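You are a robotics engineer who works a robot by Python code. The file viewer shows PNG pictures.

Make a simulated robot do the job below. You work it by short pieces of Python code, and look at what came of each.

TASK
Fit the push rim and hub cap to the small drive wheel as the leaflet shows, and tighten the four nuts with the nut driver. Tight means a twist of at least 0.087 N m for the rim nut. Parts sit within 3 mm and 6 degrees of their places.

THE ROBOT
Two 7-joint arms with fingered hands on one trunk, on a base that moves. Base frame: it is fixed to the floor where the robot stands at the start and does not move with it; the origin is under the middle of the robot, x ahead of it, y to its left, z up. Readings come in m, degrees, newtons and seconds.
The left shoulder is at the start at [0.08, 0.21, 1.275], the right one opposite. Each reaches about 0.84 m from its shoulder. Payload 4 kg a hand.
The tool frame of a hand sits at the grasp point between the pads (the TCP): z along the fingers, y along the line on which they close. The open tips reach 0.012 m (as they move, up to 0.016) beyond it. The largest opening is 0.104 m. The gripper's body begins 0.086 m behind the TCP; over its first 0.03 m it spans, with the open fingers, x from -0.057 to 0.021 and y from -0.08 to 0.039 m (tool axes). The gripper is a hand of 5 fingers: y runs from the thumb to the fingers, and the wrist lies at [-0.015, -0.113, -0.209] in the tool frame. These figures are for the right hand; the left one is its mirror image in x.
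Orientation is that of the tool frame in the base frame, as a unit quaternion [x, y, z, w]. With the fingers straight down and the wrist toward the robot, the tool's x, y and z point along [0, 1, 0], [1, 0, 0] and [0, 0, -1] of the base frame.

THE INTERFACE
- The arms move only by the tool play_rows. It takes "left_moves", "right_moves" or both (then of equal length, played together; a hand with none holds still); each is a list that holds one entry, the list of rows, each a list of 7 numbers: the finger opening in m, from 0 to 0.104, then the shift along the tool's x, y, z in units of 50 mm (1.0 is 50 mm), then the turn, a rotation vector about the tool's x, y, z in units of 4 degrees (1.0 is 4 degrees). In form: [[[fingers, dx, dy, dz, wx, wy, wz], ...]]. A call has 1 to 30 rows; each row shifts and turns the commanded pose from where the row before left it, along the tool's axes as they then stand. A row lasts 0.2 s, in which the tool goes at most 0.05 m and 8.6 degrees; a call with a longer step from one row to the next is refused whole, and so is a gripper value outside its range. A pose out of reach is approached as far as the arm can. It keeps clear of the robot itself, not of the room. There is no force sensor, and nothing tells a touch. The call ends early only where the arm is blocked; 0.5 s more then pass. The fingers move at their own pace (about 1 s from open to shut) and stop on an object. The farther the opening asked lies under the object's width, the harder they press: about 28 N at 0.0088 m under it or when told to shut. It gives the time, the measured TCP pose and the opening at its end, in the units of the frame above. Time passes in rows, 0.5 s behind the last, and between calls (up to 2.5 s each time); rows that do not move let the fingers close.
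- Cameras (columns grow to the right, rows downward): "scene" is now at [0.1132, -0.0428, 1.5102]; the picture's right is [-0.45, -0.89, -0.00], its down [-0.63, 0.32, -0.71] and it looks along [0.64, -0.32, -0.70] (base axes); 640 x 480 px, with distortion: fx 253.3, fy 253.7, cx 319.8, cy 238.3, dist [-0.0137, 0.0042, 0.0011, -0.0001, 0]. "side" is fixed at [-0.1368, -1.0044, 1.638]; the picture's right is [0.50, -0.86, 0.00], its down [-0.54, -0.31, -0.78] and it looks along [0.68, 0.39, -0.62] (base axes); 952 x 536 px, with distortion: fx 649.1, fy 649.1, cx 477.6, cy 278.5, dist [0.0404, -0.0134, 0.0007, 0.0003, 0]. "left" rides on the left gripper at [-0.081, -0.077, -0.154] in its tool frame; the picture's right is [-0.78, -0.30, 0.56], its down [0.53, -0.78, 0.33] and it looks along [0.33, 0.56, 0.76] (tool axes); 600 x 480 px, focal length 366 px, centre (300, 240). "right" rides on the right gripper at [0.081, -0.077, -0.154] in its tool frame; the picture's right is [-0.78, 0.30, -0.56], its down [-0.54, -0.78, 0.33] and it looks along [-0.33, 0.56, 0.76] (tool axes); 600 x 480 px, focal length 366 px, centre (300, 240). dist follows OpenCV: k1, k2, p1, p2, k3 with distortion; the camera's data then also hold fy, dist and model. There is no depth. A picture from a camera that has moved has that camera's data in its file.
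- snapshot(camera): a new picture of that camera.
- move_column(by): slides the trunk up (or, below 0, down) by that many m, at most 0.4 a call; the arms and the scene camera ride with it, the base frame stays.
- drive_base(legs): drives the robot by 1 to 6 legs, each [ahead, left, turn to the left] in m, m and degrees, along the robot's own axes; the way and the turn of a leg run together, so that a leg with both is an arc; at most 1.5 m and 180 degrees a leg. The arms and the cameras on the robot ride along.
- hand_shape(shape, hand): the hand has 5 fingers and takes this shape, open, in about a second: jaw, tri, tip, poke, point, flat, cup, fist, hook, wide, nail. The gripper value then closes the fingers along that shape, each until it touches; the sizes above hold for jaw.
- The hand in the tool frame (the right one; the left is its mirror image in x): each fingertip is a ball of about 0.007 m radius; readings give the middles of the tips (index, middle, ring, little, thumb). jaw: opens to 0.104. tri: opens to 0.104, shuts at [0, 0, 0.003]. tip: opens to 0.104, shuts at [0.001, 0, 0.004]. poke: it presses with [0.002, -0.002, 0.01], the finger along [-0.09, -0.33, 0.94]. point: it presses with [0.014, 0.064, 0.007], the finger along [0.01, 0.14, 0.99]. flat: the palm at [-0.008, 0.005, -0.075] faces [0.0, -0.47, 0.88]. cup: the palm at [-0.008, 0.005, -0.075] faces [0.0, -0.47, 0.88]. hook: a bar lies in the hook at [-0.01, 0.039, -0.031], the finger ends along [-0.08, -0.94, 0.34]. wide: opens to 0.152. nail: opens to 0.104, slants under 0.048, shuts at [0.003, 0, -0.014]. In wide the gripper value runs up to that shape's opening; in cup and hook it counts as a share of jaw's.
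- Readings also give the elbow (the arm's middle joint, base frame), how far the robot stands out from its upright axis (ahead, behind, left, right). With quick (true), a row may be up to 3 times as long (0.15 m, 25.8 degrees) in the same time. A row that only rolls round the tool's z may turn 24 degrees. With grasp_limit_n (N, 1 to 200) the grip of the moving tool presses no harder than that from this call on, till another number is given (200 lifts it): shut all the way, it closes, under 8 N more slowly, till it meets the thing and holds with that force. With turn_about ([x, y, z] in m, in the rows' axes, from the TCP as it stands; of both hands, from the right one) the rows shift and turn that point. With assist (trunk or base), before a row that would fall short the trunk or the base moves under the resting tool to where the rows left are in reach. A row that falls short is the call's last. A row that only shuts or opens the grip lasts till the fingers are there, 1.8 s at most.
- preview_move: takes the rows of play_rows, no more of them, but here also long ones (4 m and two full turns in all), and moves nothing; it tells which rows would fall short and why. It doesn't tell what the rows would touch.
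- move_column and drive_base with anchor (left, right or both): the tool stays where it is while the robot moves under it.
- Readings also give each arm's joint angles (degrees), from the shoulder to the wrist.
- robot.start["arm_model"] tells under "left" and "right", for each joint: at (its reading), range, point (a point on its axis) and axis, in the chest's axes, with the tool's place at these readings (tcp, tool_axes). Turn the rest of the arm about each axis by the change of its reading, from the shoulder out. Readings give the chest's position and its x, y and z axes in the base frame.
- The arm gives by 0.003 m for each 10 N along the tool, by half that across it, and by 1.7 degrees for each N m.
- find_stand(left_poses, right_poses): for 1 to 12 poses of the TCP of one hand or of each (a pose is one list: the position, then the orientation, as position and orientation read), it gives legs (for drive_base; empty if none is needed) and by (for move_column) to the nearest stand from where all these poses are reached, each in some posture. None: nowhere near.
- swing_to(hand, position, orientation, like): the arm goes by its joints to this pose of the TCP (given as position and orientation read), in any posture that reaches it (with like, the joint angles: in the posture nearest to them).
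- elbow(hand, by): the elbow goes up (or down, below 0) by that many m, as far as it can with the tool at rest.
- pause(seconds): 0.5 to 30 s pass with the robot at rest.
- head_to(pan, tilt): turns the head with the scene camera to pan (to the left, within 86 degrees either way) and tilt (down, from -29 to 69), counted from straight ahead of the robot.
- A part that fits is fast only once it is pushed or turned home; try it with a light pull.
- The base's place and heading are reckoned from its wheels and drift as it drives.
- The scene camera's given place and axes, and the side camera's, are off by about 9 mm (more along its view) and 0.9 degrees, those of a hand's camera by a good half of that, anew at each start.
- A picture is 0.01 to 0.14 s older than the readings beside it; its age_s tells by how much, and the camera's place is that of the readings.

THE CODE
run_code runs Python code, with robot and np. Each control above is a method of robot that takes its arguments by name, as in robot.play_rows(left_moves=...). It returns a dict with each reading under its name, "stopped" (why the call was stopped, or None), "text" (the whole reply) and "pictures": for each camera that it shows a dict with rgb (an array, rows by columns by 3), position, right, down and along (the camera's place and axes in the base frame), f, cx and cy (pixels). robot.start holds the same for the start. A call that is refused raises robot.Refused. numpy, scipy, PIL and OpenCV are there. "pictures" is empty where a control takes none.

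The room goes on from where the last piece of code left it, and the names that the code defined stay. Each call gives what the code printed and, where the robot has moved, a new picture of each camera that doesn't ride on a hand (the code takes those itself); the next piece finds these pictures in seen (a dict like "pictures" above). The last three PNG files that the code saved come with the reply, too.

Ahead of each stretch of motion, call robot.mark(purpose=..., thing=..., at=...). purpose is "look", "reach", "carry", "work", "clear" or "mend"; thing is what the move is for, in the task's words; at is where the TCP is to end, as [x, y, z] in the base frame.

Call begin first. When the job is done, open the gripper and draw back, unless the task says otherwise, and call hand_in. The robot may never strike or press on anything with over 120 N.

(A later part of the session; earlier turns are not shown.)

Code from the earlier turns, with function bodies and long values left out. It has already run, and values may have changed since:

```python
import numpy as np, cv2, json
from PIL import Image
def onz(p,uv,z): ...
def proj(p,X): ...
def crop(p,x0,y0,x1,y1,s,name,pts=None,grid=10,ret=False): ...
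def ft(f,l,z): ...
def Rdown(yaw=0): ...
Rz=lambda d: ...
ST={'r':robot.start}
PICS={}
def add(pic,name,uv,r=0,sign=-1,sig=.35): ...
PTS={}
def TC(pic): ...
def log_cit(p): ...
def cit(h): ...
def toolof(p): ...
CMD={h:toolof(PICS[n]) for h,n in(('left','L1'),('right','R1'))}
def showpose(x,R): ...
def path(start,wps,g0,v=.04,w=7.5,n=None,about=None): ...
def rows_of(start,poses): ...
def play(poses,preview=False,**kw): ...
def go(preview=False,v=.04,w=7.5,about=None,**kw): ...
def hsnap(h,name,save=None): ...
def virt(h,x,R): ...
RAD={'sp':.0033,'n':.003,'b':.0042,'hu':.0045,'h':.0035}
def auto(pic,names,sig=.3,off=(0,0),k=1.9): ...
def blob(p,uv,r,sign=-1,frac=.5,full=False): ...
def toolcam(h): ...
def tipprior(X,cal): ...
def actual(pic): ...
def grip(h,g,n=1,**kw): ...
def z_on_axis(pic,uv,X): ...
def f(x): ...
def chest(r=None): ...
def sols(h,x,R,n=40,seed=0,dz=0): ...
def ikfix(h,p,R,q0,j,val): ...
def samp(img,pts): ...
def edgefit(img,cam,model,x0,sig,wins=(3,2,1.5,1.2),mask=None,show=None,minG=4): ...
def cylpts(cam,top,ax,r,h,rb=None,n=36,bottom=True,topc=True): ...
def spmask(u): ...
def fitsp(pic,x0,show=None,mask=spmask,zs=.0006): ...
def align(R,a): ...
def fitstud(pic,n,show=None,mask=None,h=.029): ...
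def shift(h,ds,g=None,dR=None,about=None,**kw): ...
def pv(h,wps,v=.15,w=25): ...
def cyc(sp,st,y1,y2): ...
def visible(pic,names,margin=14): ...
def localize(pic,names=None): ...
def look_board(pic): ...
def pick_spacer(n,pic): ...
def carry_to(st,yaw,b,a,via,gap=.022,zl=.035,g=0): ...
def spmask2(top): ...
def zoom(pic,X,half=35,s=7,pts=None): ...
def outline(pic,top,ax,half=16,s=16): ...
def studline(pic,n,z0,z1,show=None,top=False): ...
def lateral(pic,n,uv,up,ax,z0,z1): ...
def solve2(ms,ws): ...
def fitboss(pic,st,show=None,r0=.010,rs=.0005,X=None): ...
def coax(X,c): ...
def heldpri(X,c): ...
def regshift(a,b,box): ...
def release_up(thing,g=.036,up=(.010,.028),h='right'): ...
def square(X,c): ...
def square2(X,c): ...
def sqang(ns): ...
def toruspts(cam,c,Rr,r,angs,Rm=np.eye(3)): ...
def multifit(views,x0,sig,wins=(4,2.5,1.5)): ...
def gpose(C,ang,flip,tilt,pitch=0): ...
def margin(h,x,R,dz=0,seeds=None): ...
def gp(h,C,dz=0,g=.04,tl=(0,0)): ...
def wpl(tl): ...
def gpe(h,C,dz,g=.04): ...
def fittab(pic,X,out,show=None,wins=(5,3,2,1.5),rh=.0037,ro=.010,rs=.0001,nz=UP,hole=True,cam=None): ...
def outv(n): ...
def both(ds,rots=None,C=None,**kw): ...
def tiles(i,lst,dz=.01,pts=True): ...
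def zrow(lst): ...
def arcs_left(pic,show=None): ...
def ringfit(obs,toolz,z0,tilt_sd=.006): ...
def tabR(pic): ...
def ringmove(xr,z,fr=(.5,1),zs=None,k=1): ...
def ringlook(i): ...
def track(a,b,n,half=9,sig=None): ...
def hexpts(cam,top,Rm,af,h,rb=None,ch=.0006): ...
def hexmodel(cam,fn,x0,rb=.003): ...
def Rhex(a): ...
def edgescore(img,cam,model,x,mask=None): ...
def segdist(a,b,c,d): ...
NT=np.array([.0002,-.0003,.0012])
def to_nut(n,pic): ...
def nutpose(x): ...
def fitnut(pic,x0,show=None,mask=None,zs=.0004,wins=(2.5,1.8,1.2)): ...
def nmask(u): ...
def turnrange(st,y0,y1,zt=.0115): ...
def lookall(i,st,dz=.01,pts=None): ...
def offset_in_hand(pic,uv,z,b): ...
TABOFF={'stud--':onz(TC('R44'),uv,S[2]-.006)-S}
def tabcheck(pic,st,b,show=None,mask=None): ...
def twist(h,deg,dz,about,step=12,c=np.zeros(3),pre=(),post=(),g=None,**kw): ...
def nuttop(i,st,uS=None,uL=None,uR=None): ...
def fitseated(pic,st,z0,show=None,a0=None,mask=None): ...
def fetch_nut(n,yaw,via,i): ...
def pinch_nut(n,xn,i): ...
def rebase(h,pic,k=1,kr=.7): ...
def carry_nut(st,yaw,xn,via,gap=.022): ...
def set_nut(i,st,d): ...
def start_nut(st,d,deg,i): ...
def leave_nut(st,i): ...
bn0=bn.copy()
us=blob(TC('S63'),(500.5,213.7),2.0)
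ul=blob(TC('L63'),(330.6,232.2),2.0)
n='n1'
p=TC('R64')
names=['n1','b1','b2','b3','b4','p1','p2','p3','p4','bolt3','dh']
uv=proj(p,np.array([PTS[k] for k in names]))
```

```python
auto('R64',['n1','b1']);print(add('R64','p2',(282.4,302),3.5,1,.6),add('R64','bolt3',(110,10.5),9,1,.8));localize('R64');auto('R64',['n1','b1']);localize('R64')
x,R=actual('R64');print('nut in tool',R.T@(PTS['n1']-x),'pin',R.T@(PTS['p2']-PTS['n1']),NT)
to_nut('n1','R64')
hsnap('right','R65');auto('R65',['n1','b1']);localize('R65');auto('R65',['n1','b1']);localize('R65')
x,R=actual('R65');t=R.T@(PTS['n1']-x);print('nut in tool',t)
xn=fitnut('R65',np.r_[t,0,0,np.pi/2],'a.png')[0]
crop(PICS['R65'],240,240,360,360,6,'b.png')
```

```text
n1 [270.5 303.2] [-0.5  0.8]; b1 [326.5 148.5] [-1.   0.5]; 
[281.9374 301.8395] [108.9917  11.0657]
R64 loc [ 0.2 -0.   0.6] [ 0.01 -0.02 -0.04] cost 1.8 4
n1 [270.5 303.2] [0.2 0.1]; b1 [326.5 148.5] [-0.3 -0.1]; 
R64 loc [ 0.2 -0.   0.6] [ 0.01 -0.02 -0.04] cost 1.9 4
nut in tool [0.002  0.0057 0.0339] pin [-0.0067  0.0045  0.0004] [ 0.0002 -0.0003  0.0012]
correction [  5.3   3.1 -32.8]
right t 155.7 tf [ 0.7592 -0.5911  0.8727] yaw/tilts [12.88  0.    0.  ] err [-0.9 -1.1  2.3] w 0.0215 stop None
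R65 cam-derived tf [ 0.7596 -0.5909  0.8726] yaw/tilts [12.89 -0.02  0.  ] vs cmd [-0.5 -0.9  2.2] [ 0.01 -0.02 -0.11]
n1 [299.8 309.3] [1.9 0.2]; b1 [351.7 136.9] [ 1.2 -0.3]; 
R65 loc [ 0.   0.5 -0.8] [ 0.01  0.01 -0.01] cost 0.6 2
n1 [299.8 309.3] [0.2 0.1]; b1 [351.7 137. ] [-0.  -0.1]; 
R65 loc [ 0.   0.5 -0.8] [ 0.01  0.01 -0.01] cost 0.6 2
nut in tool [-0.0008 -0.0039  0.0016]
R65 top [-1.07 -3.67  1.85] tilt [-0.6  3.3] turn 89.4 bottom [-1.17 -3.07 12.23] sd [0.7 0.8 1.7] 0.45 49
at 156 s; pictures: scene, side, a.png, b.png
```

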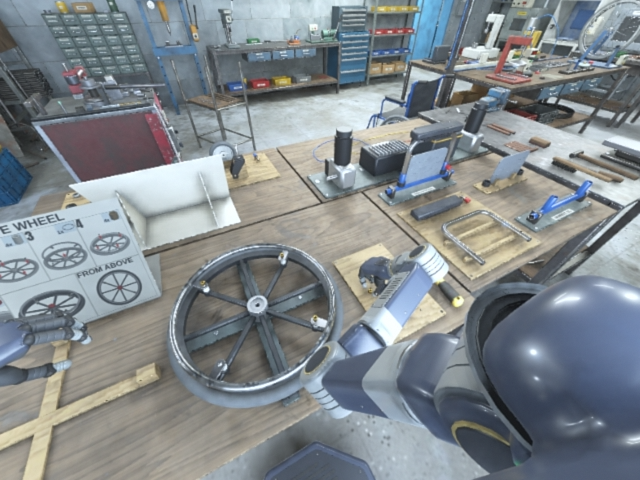

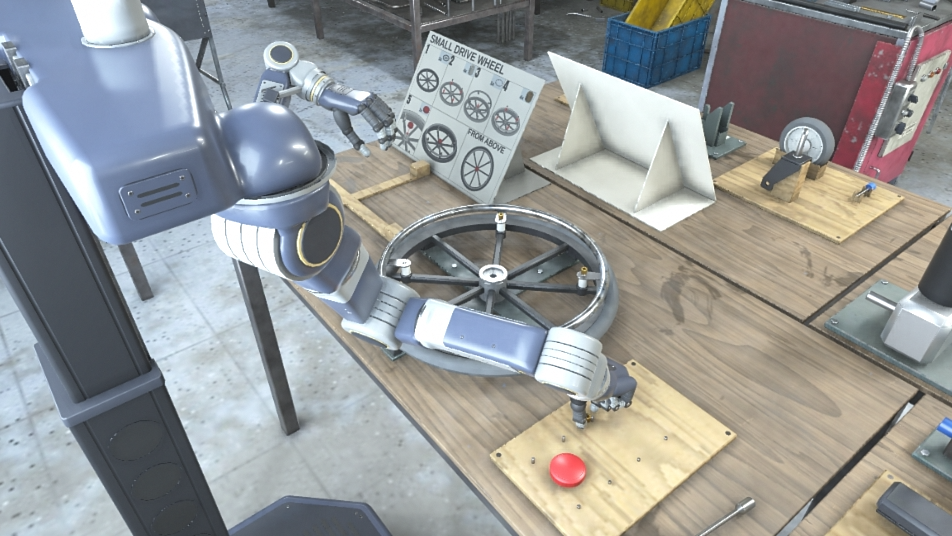

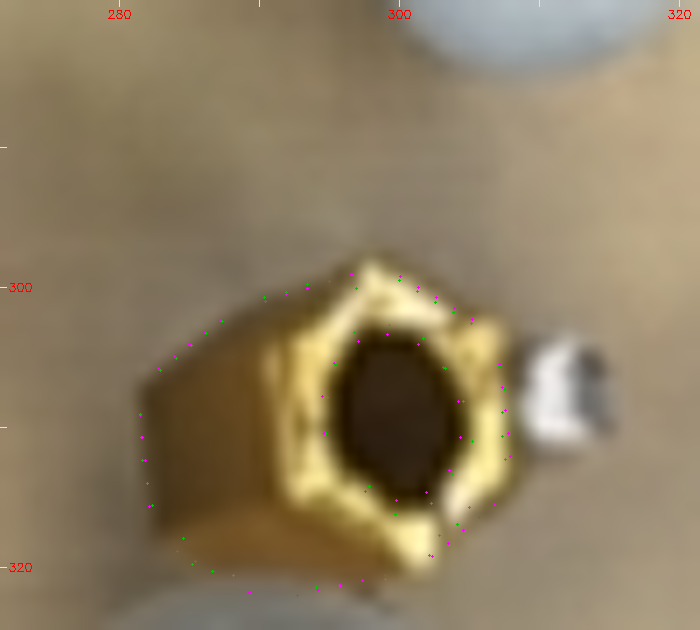

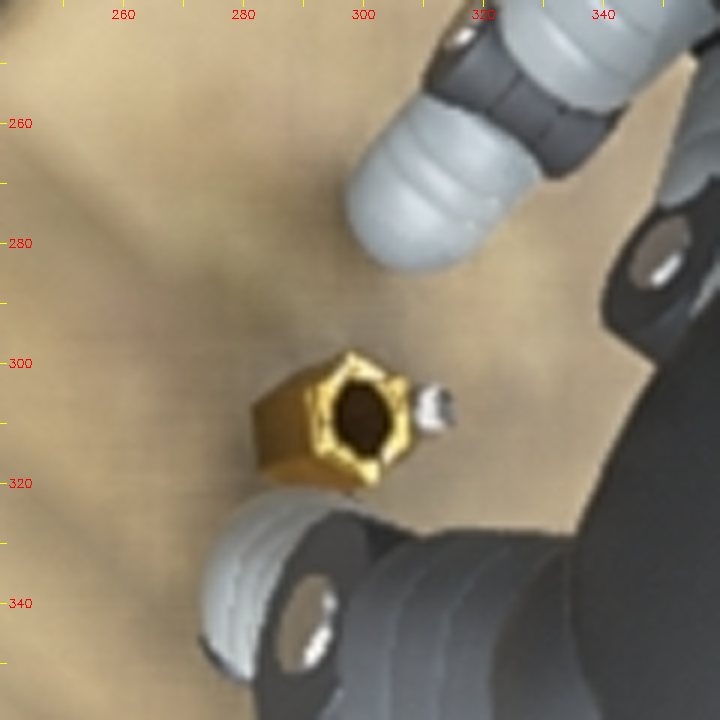

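```python
rebase('right','R65',k=.5)
xn2=xn.copy();xn2[0]+=.0003
xn=pinch_nut('n1',xn2,66)
crop(PICS['R66'],240,240,360,360,6,'a.png')
```

```text
trim [-2.4 -0.3 -0.6]
right t 156.9 tf [ 0.7584 -0.5903  0.8731] yaw/tilts [12.96 -0.21 -0.15] err [0.9 1.  2.7] w 0.004 stop None
R66 cam-derived tf [ 0.7586 -0.5903  0.8719] yaw/tilts [13.03 -0.27 -0.2 ] vs cmd [1.  0.9 1.5] [-0.15 -0.3   0.11]
R66 top [0.61 0.36 1.45] tilt [-2.7 -5.6] turn 95.4 bottom [ 0.12 -0.65 11.79] sd [1.5 1.7 3.8] 0.33 14
at 157 s; pictures: scene, side, b.png, a.png
```

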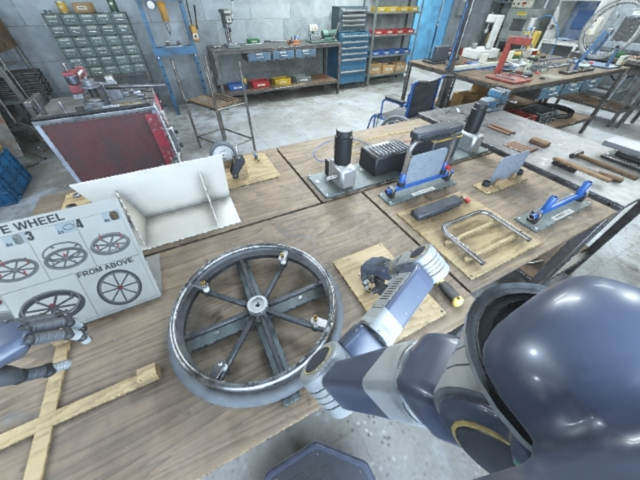

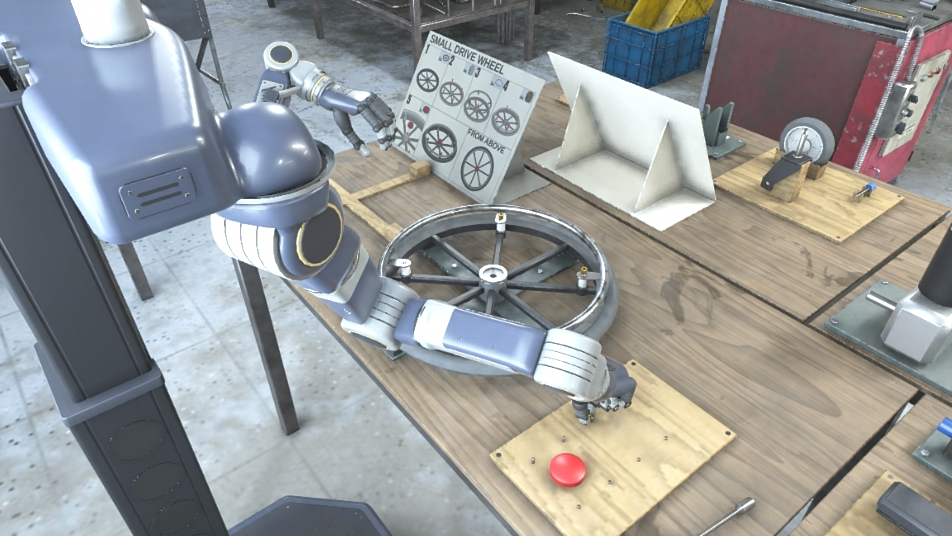

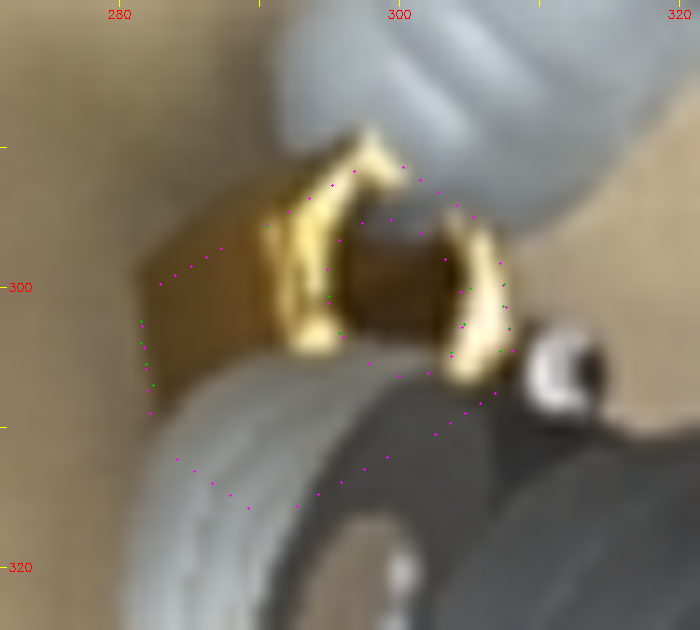

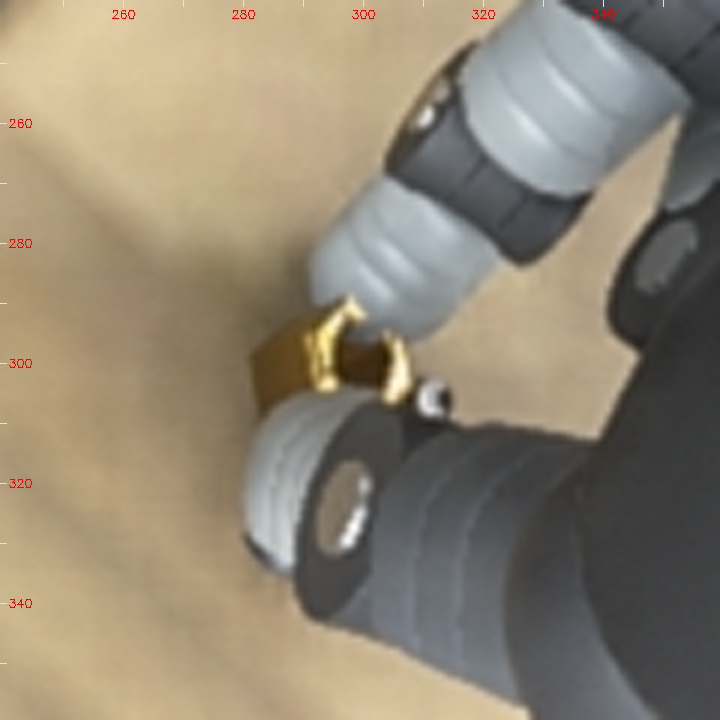

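```python
xn=fitnut('R66',[0.0,.0012,.0014,0,0,np.pi/2],None,nmask)[0]
carry_nut('stud-+',110,xn,[(.745,-.52,.985),(.725,-.30,.99)])
lookall(67,'stud-+',.012)
xn=fitnut('R67',xn,'a.png',nmask)[0]
crop(PICS['R67'],200,240,360,400,5,'b.png',proj(TC('R67'),PTS['stud-+']))
```

```text
R66 top [1.04 1.22 1.47] tilt [-0.6 -1.7] turn 89.3 bottom [ 0.94  0.91 11.86] sd [0.9 1.1 2.5] 0.33 23
right t 161.2 tf [ 0.7183 -0.1646  0.9643] yaw/tilts [110.39   0.07   0.15] err [-1.5 -1.6  0.3] w 0.0029 stop None
[-67.8, 89.3, 109.5, 88.9, -62.8, -96.2, -135.1]
R67 cam-derived tf [ 0.7191 -0.1651  0.9642] yaw/tilts [110.45   0.23  -0.13] vs cmd [-0.7 -2.1  0.2] [-0.17 -0.2   0.45]
L67 cam-derived tf [0.8    0.0454 1.0503] yaw/tilts [-60.05 -27.28 -11.04] vs cmd [-0.   0.4  0.3] [-0.26 -0.09  0.28]
R67 top [0.82 1.02 1.32] tilt [ 0.8 -0.6] turn 88.6 bottom [ 0.96  0.92 11.72] sd [1.1 1.2 2.5] 0.33 20
at 161 s; pictures: scene, side, c.png, a.png, b.png
```

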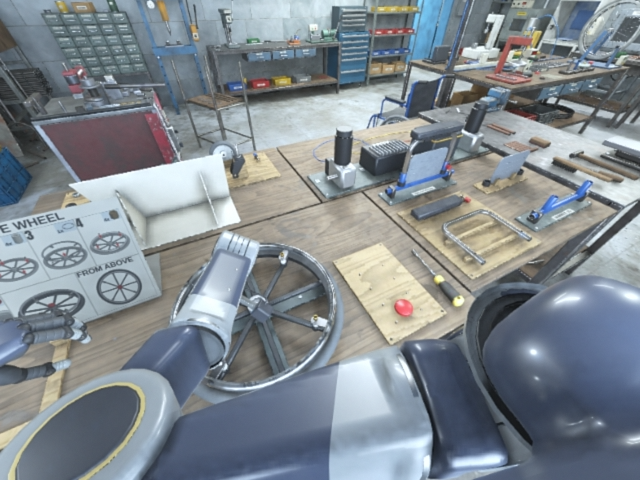

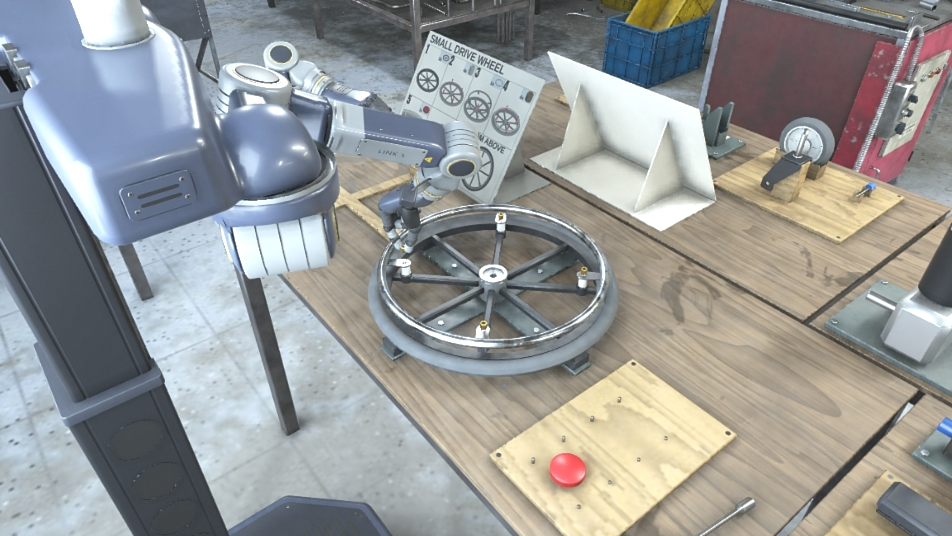

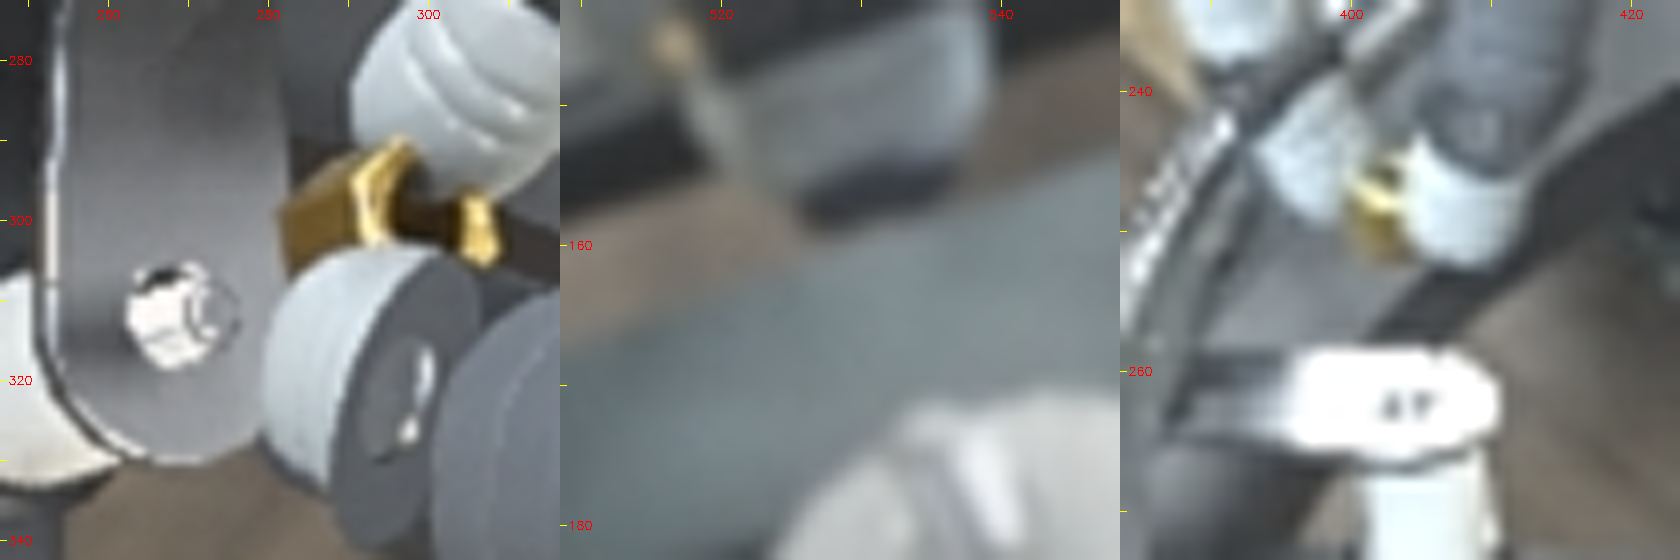

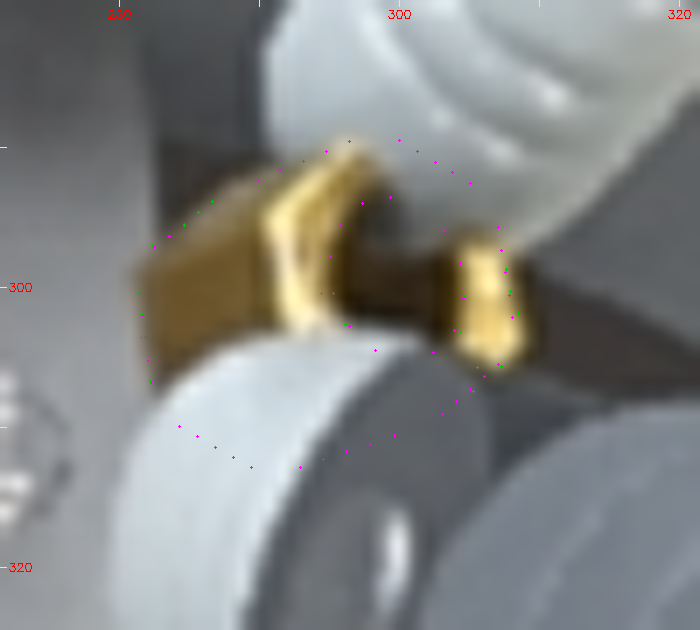

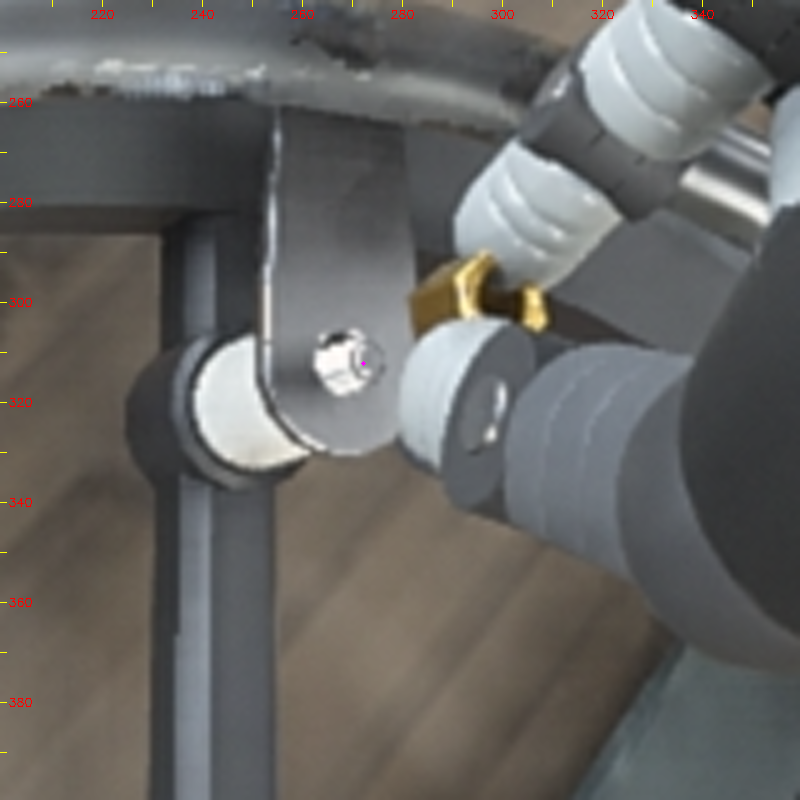

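```python
st='stud-+';bn=np.array([.0009,.0009,.0117])
uv=add('R67',st,(273.1,311.5),sig=.4);localize('R67')
d,S=offset_in_hand('R67',uv,PTS[st][2],bn)
ut=fittab('R67',PTS[st]+[0,0,-.0068],outv('h-+'),'a.png',ro=.0108,hole=False)
TABOFF[st]=onz(TC('R67'),ut,PTS[st][2]-.0068)-S;print(TABOFF)
print(tabcheck('R67',st,bn))
```

```text
R67 loc [-0.3 -0.4 -0.3] [-0.01  0.   -0.  ] cost 0.2 1
tf [ 0.719  -0.1656  0.9639] yaw/tilts [110.45   0.23  -0.13] stud [ 0.7199 -0.1633  0.9302] foot-stud [-2.03 -1.77 21.97]
R67 tab [266.58 312.67] [-0.77 -0.92] r [ 3.7  10.81] 0.54 27
{'stud--': array([-0.0001,  0.0015, -0.006 ]), 'stud+-': array([-0.    ,  0.0016, -0.0065]), 'stud++': array([-0.001 ,  0.0005, -0.0065]), 'stud-+': array([-0.0007,  0.0002, -0.0068])}
R67 foot-stud [-2.05 -1.81 21.97] sd [0.07 0.06] 0.53 26
[-0.0025 -0.001   0.022 ]
at 161 s; pictures: a.png
```

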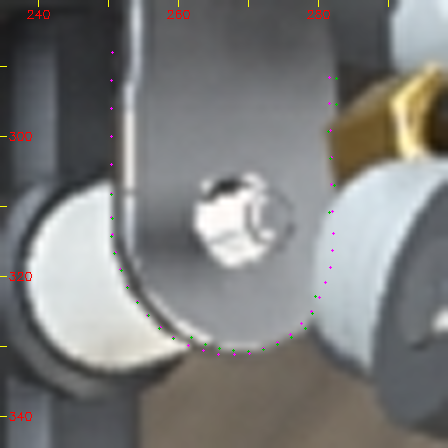

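```python
set_nut(68,st,d)
d=tabcheck('R68',st,bn,'a.png')
```

```text
right t 162.5 tf [ 0.7219 -0.1611  0.9408] yaw/tilts [110.27   0.11   0.04] err [ 0.1  0.1 -1.8] w 0.004 stop None
R68 cam-derived tf [ 0.7209 -0.1631  0.9411] yaw/tilts [110.23   0.03   0.05] vs cmd [-0.9 -2.  -1.4] [-0.05  0.04  0.23]
L68 cam-derived tf [0.8003 0.0458 1.0501] yaw/tilts [-60.04 -27.27 -11.06] vs cmd [0.3 0.8 0.1] [-0.26 -0.07  0.28]
R68 foot-stud [-0.36  0.22 -0.81] sd [0.12 0.1 ] 0.19 13
at 163 s; pictures: scene, side, c.png, a.png
```

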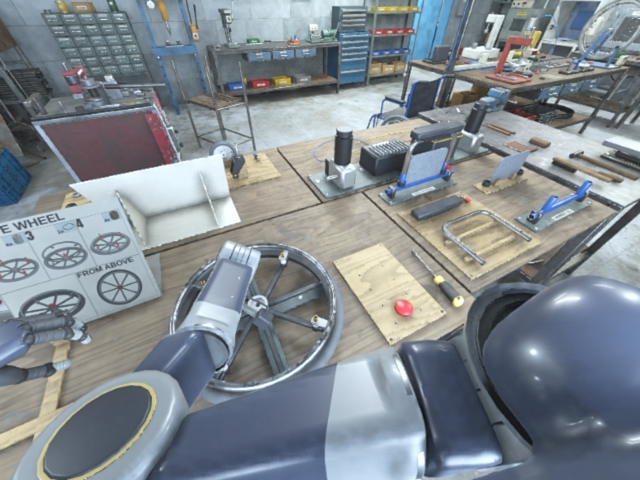

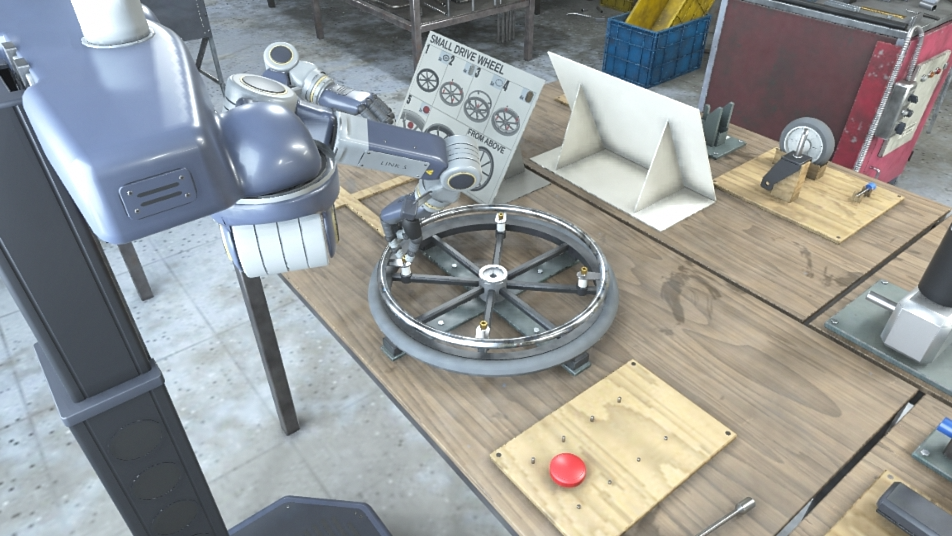

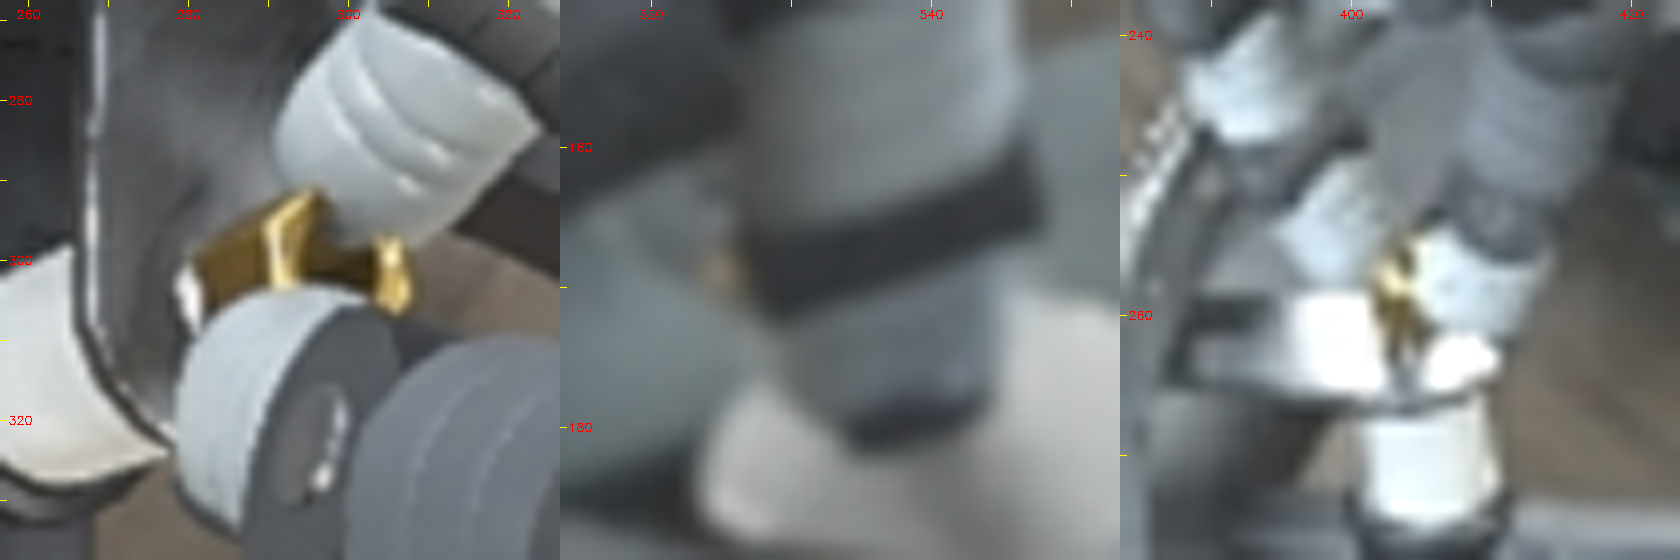

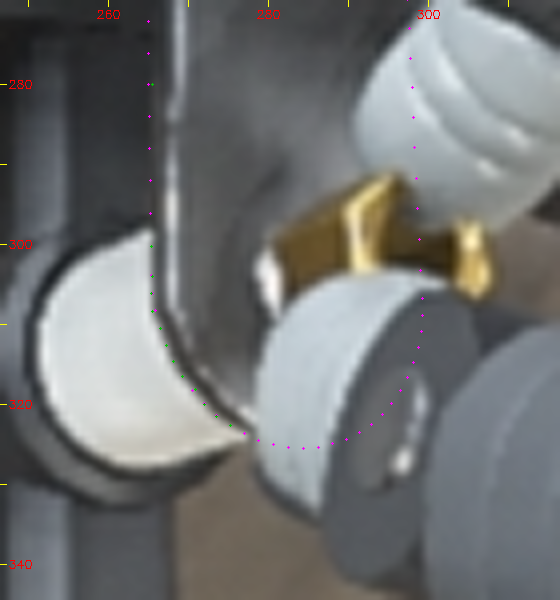

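```python
print(twist('right',-175,-.0007,bn,step=9.5,preview=True).split('\n')[0])
start_nut(st,d,175,69)
```

```text
right hand would fall short: row 14, 15, 16, 17, 18, 19, 20, 21 (row 14: the arm would meet the robot's body; short by 0.0 m and 11.0 degrees; another posture of the arm reaches the last pose; with assist the robot looks for a place from which the rows are in reach)
right t 166.8 tf [ 0.72   -0.1625  0.9407] yaw/tilts [6.37 0.02 0.26] err [ 0.2 -2.1  0.6] w 0.0043 stop None
[-101.9, 88.2, 116.8, 106.1, -63.4, -29.8, -25.3] 0.0043
R69 cam-derived tf [ 0.7201 -0.1621  0.9407] yaw/tilts [6.49 0.03 0.31] vs cmd [ 0.3 -1.7  0.6] [ 0.31 -0.13 71.49]
L69 cam-derived tf [0.8001 0.0456 1.0504] yaw/tilts [-60.05 -27.28 -11.02] vs cmd [0.1 0.6 0.4] [-0.25 -0.11  0.29]
at 167 s; pictures: scene, side, c.png
```

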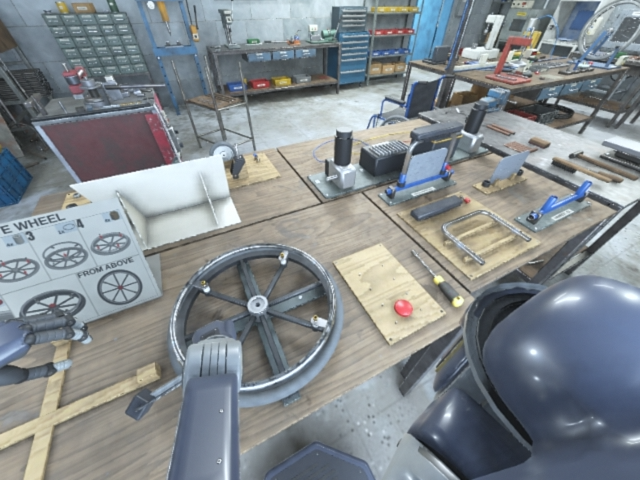

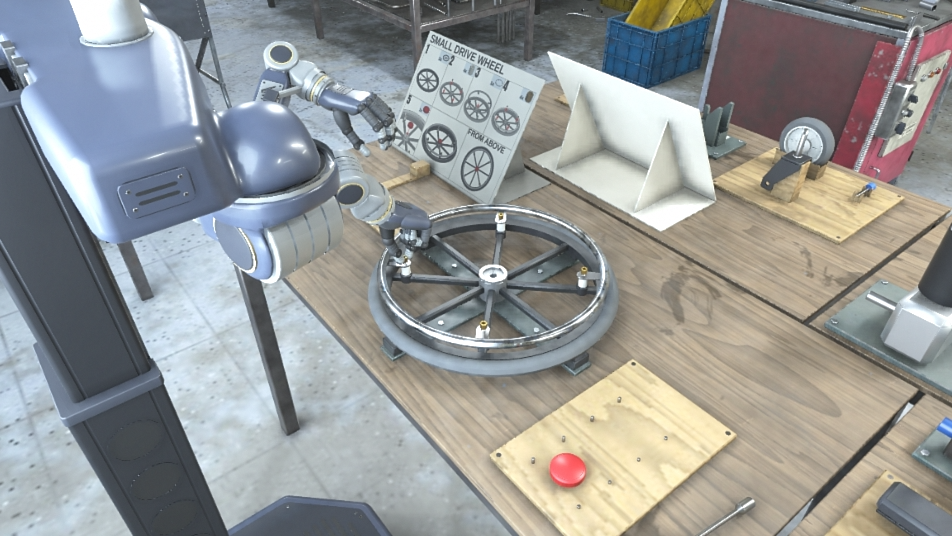

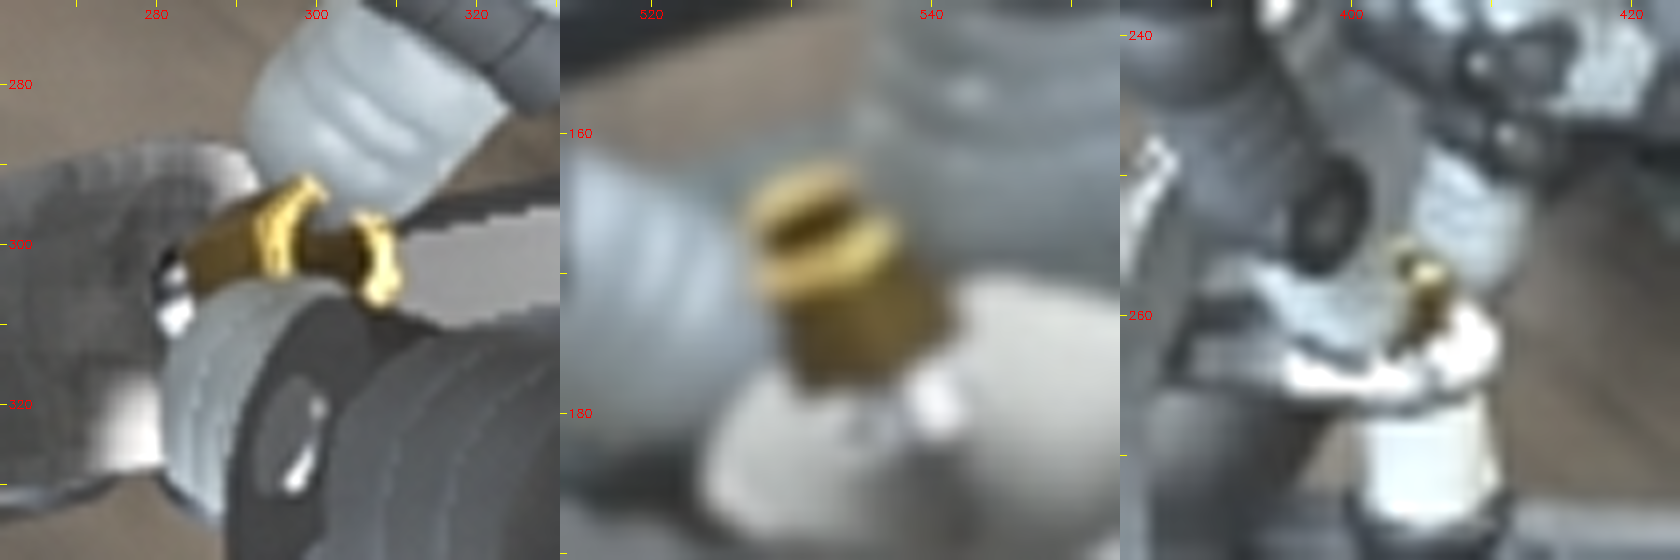

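```python
CMD['right']=actual('R69');x0,R0_=CMD['right'];CMD['right']=(x0,align(R0_,np.array([0,0,1.])))
print(ST['r']['text'][-900:])
x0,R0_=CMD['right']
print(play({'right':[(x0,R0_,.02),(x0+[0,0,.010],R0_,.02),(x0+[0,0,.026],Rz(8)@R0_,.024),(x0+[0,0,.037],Rz(16)@R0_,.024)]},True).split('\n')[0])
leave_nut(st,70)
```

```text
0.1226, 1.0076]
right_position: [0.6175, -0.4044, 0.9407]
right_orientation: [0.789, 0.615, 0.001, -0.002]
right_width: 0.0043
right_shape: tip
right_fingertips: [[0.0009, 0.01, 0.0042], [-0.008, -0.0022, -0.059], [-0.025, -0.004, -0.0663], [-0.0374, -0.0062, -0.0706], [0.0003, -0.0106, 0.0034]]
right_joint angles: [-101.9, 88.2, 116.8, 106.1, -63.4, -29.8, -25.3]
right_elbow: [0.269, -0.2461, 1.276]
right hand out of reach, approached as far as the arm can: row 16 (row 16: the arm would meet the robot's body; short by 0.0 m and 6.0 degrees)
right joints allow a turn about the tool's z of: [0.0, -170.0]
trunk travel left (down, up): [-0.65, 0.19]
robot x, y, heading: [0.2396, -0.3272, -20.7]
stands out: [0.519, 0.27, 0.508, 0.285]
chest position: [0.242, -0.3239, 1.275]
chest axes: [[0.9359, -0.3524, -0.0017], [0.3524, 0.9359, -0.0013], [0.002, 0.0006, 1.0]]
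head pan, tilt: [-26.5, 44.7]
every row is in reach
right t 168.9 tf [ 0.7213 -0.1619  0.978 ] yaw/tilts [22.77  0.06 -0.15] err [1.2 0.2 0.3] w 0.0238 stop None
R70 cam-derived tf [ 0.7202 -0.1609  0.9781] yaw/tilts [22.79 -0.1  -0.1 ] vs cmd [0.1 1.1 0.4] [-0.05 -0.13  0.29]
L70 cam-derived tf [0.8001 0.0456 1.0501] yaw/tilts [-60.04 -27.27 -11.06] vs cmd [0.1 0.6 0.1] [-0.26 -0.07  0.28]
R70 stud-+ top px [266.4  316.62] flat normal 16.3 +- 1.6 0.41
side [404.0441 256.2926] height 9.02
at 169 s; pictures: scene, side, c.png, a.png
```

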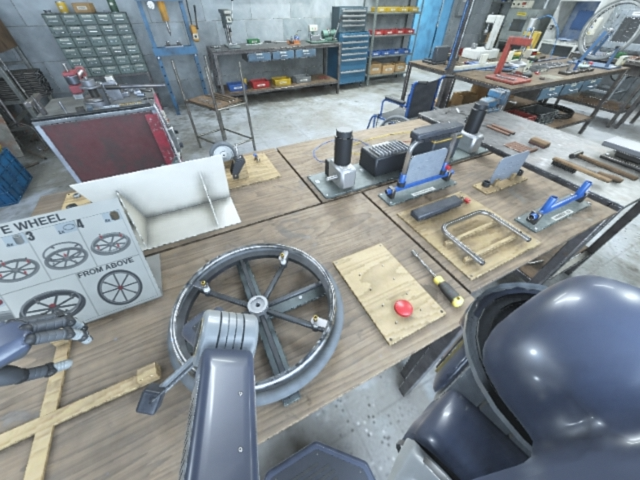

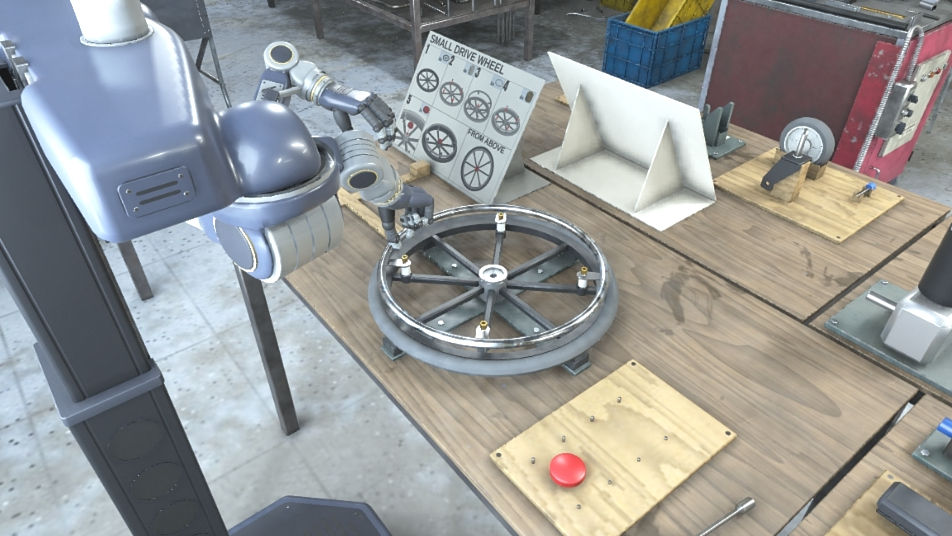

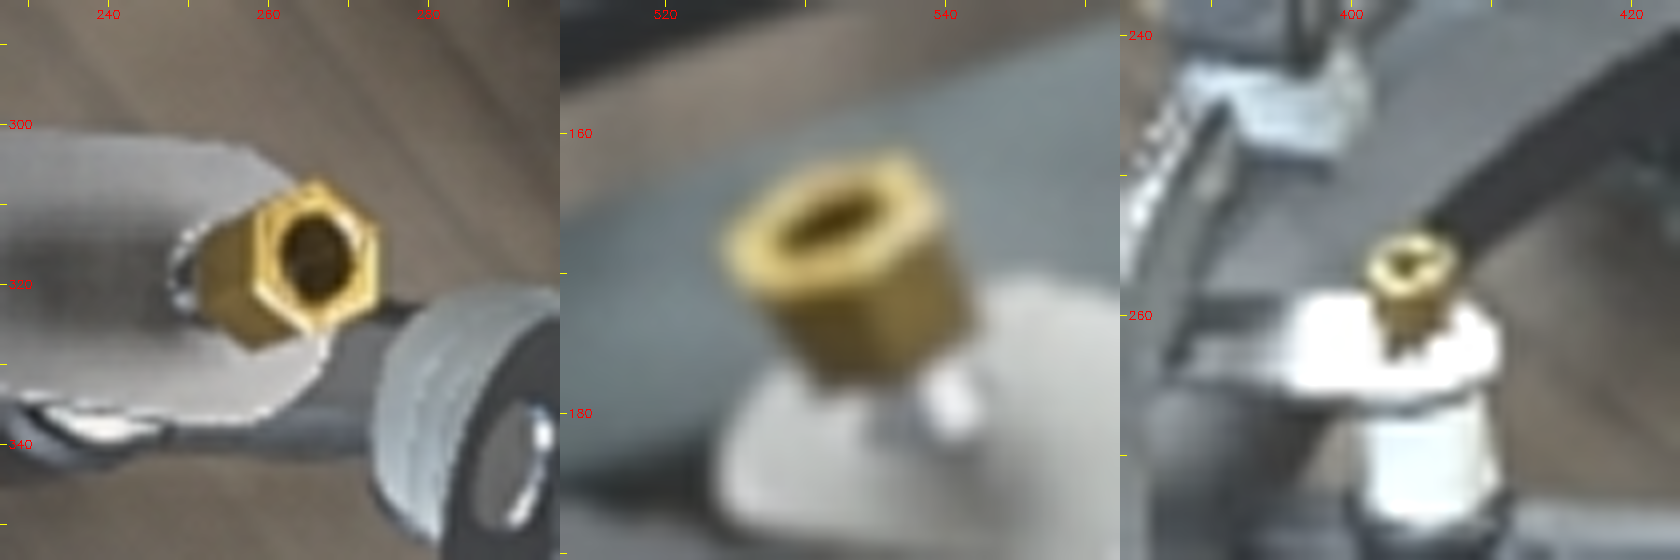

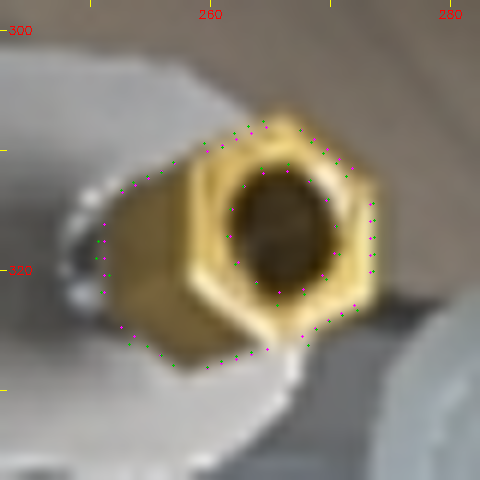

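```python
bn=bn0.copy()
A_=ft(.61,-.793,.866);B_=ft(.84,-.82,.856)
for k,p in PICS.items():
    if p['cam'] in('right','left'):
        c=TC(k)
        if (A_-c['position'])@c['along']>0 and (B_-c['position'])@c['along']>0:
            u=proj(c,np.array([A_,B_]));ins=[(0<a[0]<600 and 0<a[1]<480) for a in u]
            if any(ins): print(k,np.round(u).tolist(),np.round(np.linalg.norm(c['position']-B_),2),end=' | ')
```

```text
R1 [[297.0, 302.0], [350.0, 186.0]] 0.6 | R0 [[488.0, 407.0], [516.0, 322.0]] 0.87 | R2 [[297.0, 302.0], [350.0, 186.0]] 0.6 | R3 [[318.0, 500.0], [355.0, 251.0]] 0.41 | L3 [[572.0, 35.0], [460.0, 103.0]] 1.01 | R4 [[426.0, 630.0], [404.0, 271.0]] 0.34 | R5 [[479.0, 661.0], [434.0, 258.0]] 0.32 | R6 [[479.0, 661.0], [434.0, 258.0]] 0.32 | R7 [[494.0, 479.0], [465.0, 283.0]] 0.57 | R8 [[524.0, 471.0], [482.0, 290.0]] 0.62 | L8 [[573.0, 35.0], [460.0, 103.0]] 1.01 | R9 [[545.0, 471.0], [499.0, 284.0]] 0.61 | L9 [[573.0, 35.0], [460.0, 103.0]] 1.01 | R10 [[569.0, 473.0], [515.0, 280.0]] 0.6 | R11 [[522.0, 468.0], [483.0, 288.0]] 0.62 | L11 [[573.0, 35.0], [460.0, 103.0]] 1.01 | L14 [[573.0, 35.0], [460.0, 103.0]] 1.01 | L15 [[573.0, 36.0], [460.0, 104.0]] 1.01 | L16 [[573.0, 35.0], [460.0, 103.0]] 1.01 | L17 [[573.0, 36.0], [460.0, 104.0]] 1.01 | L18 [[573.0, 36.0], [460.0, 104.0]] 1.01 | L19 [[572.0, 35.0], [460.0, 103.0]] 1.01 | L21 [[573.0, 36.0], [460.0, 103.0]] 1.01 | R25 [[351.0, 1128.0], [379.0, 420.0]] 0.29 | R26 [[423.0, 1281.0], [414.0, 418.0]] 0.27 | L27 [[573.0, 36.0], [460.0, 103.0]] 1.01 | L30 [[573.0, 36.0], [460.0, 103.0]] 1.01 | R41 [[390.0, 887.0], [462.0, 401.0]] 0.37 | L41 [[607.0, -33.0], [478.0, 44.0]] 1.02 | R42 [[463.0, 986.0], [503.0, 398.0]] 0.34 | R43 [[461.0, 985.0], [502.0, 399.0]] 0.35 | L44 [[608.0, -33.0], [479.0, 44.0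]] 1.02 | L45 [[610.0, -34.0], [480.0, 44.0]] 1.02 | R46 [[554.0, 401.0], [499.0, 228.0]] 0.61 | L46 [[609.0, -34.0], [480.0, 44.0]] 1.02 | L47 [[607.0, -33.0], [478.0, 44.0]] 1.02 | L48 [[607.0, -32.0], [478.0, 44.0]] 1.02 | R49 [[288.0, 6.0], [78.0, -114.0]] 0.54 | L49 [[607.0, -33.0], [478.0, 44.0]] 1.02 | R50 [[516.0, 793.0], [429.0, 361.0]] 0.33 | R51 [[589.0, 848.0], [468.0, 356.0]] 0.31 | R52 [[589.0, 845.0], [468.0, 356.0]] 0.32 | L53 [[607.0, -33.0], [478.0, 44.0]] 1.02 | L54 [[607.0, -33.0], [478.0, 44.0]] 1.02 | R55 [[464.0, 106.0], [347.0, 18.0]] 0.57 | L55 [[607.0, -33.0], [478.0, 44.0]] 1.02 | R56 [[490.0, 194.0], [391.0, 98.0]] 0.6 | L56 [[608.0, -33.0], [479.0, 44.0]] 1.02 | R57 [[416.0, 816.0], [390.0, 316.0]] 0.29 | R58 [[465.0, 863.0], [416.0, 309.0]] 0.28 | R59 [[464.0, 877.0], [416.0, 311.0]] 0.28 | L60 [[609.0, -32.0], [479.0, 45.0]] 1.02 | L61 [[609.0, -32.0], [479.0, 45.0]] 1.02 | R62 [[631.0, 364.0], [562.0, 238.0]] 0.81 | L62 [[609.0, -32.0], [480.0, 45.0]] 1.02 | R63 [[638.0, 504.0], [577.0, 346.0]] 0.82 | L63 [[609.0, -32.0], [479.0, 45.0]] 1.02 | R64 [[411.0, 829.0], [495.0, 406.0]] 0.39 | R65 [[482.0, 949.0], [535.0, 420.0]] 0.38 | R66 [[483.0, 948.0], [534.0, 420.0]] 0.38 | L67 [[609.0, -32.0], [479.0, 45.0]] 1.02 | L68 [[609.0, -32.0], [480.0, 45.0]] 1.02 | L69 [[609.0, -32.0], [480.0, 45.0]] 1.02 | L70 [[609.0, -32.0], [479.0, 45.0]] 1.02 |
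at 169 s; pictures: none, as the robot has not moved
```

```python
crop(PICS['R2'],260,170,390,320,7,'a.png')
crop(PICS['R3'],270,230,400,480,4,'b.png')
ims=[zoom(k,B_-ft(.012,0,0),h_,s_) for k,h_,s_ in(('R3',25,10),('R4',25,10),('R41',25,10))]
ims2=[zoom(k,B_-ft(.012,0,0),h_,s_) for k,h_,s_ in(('R64',25,10),('R2',25,10),('S70',25,10))]
Image.fromarray(np.vstack([np.hstack(ims),np.hstack(ims2)])).save('c.png')
```

```text
at 169 s; pictures: a.png, b.png, c.png
```

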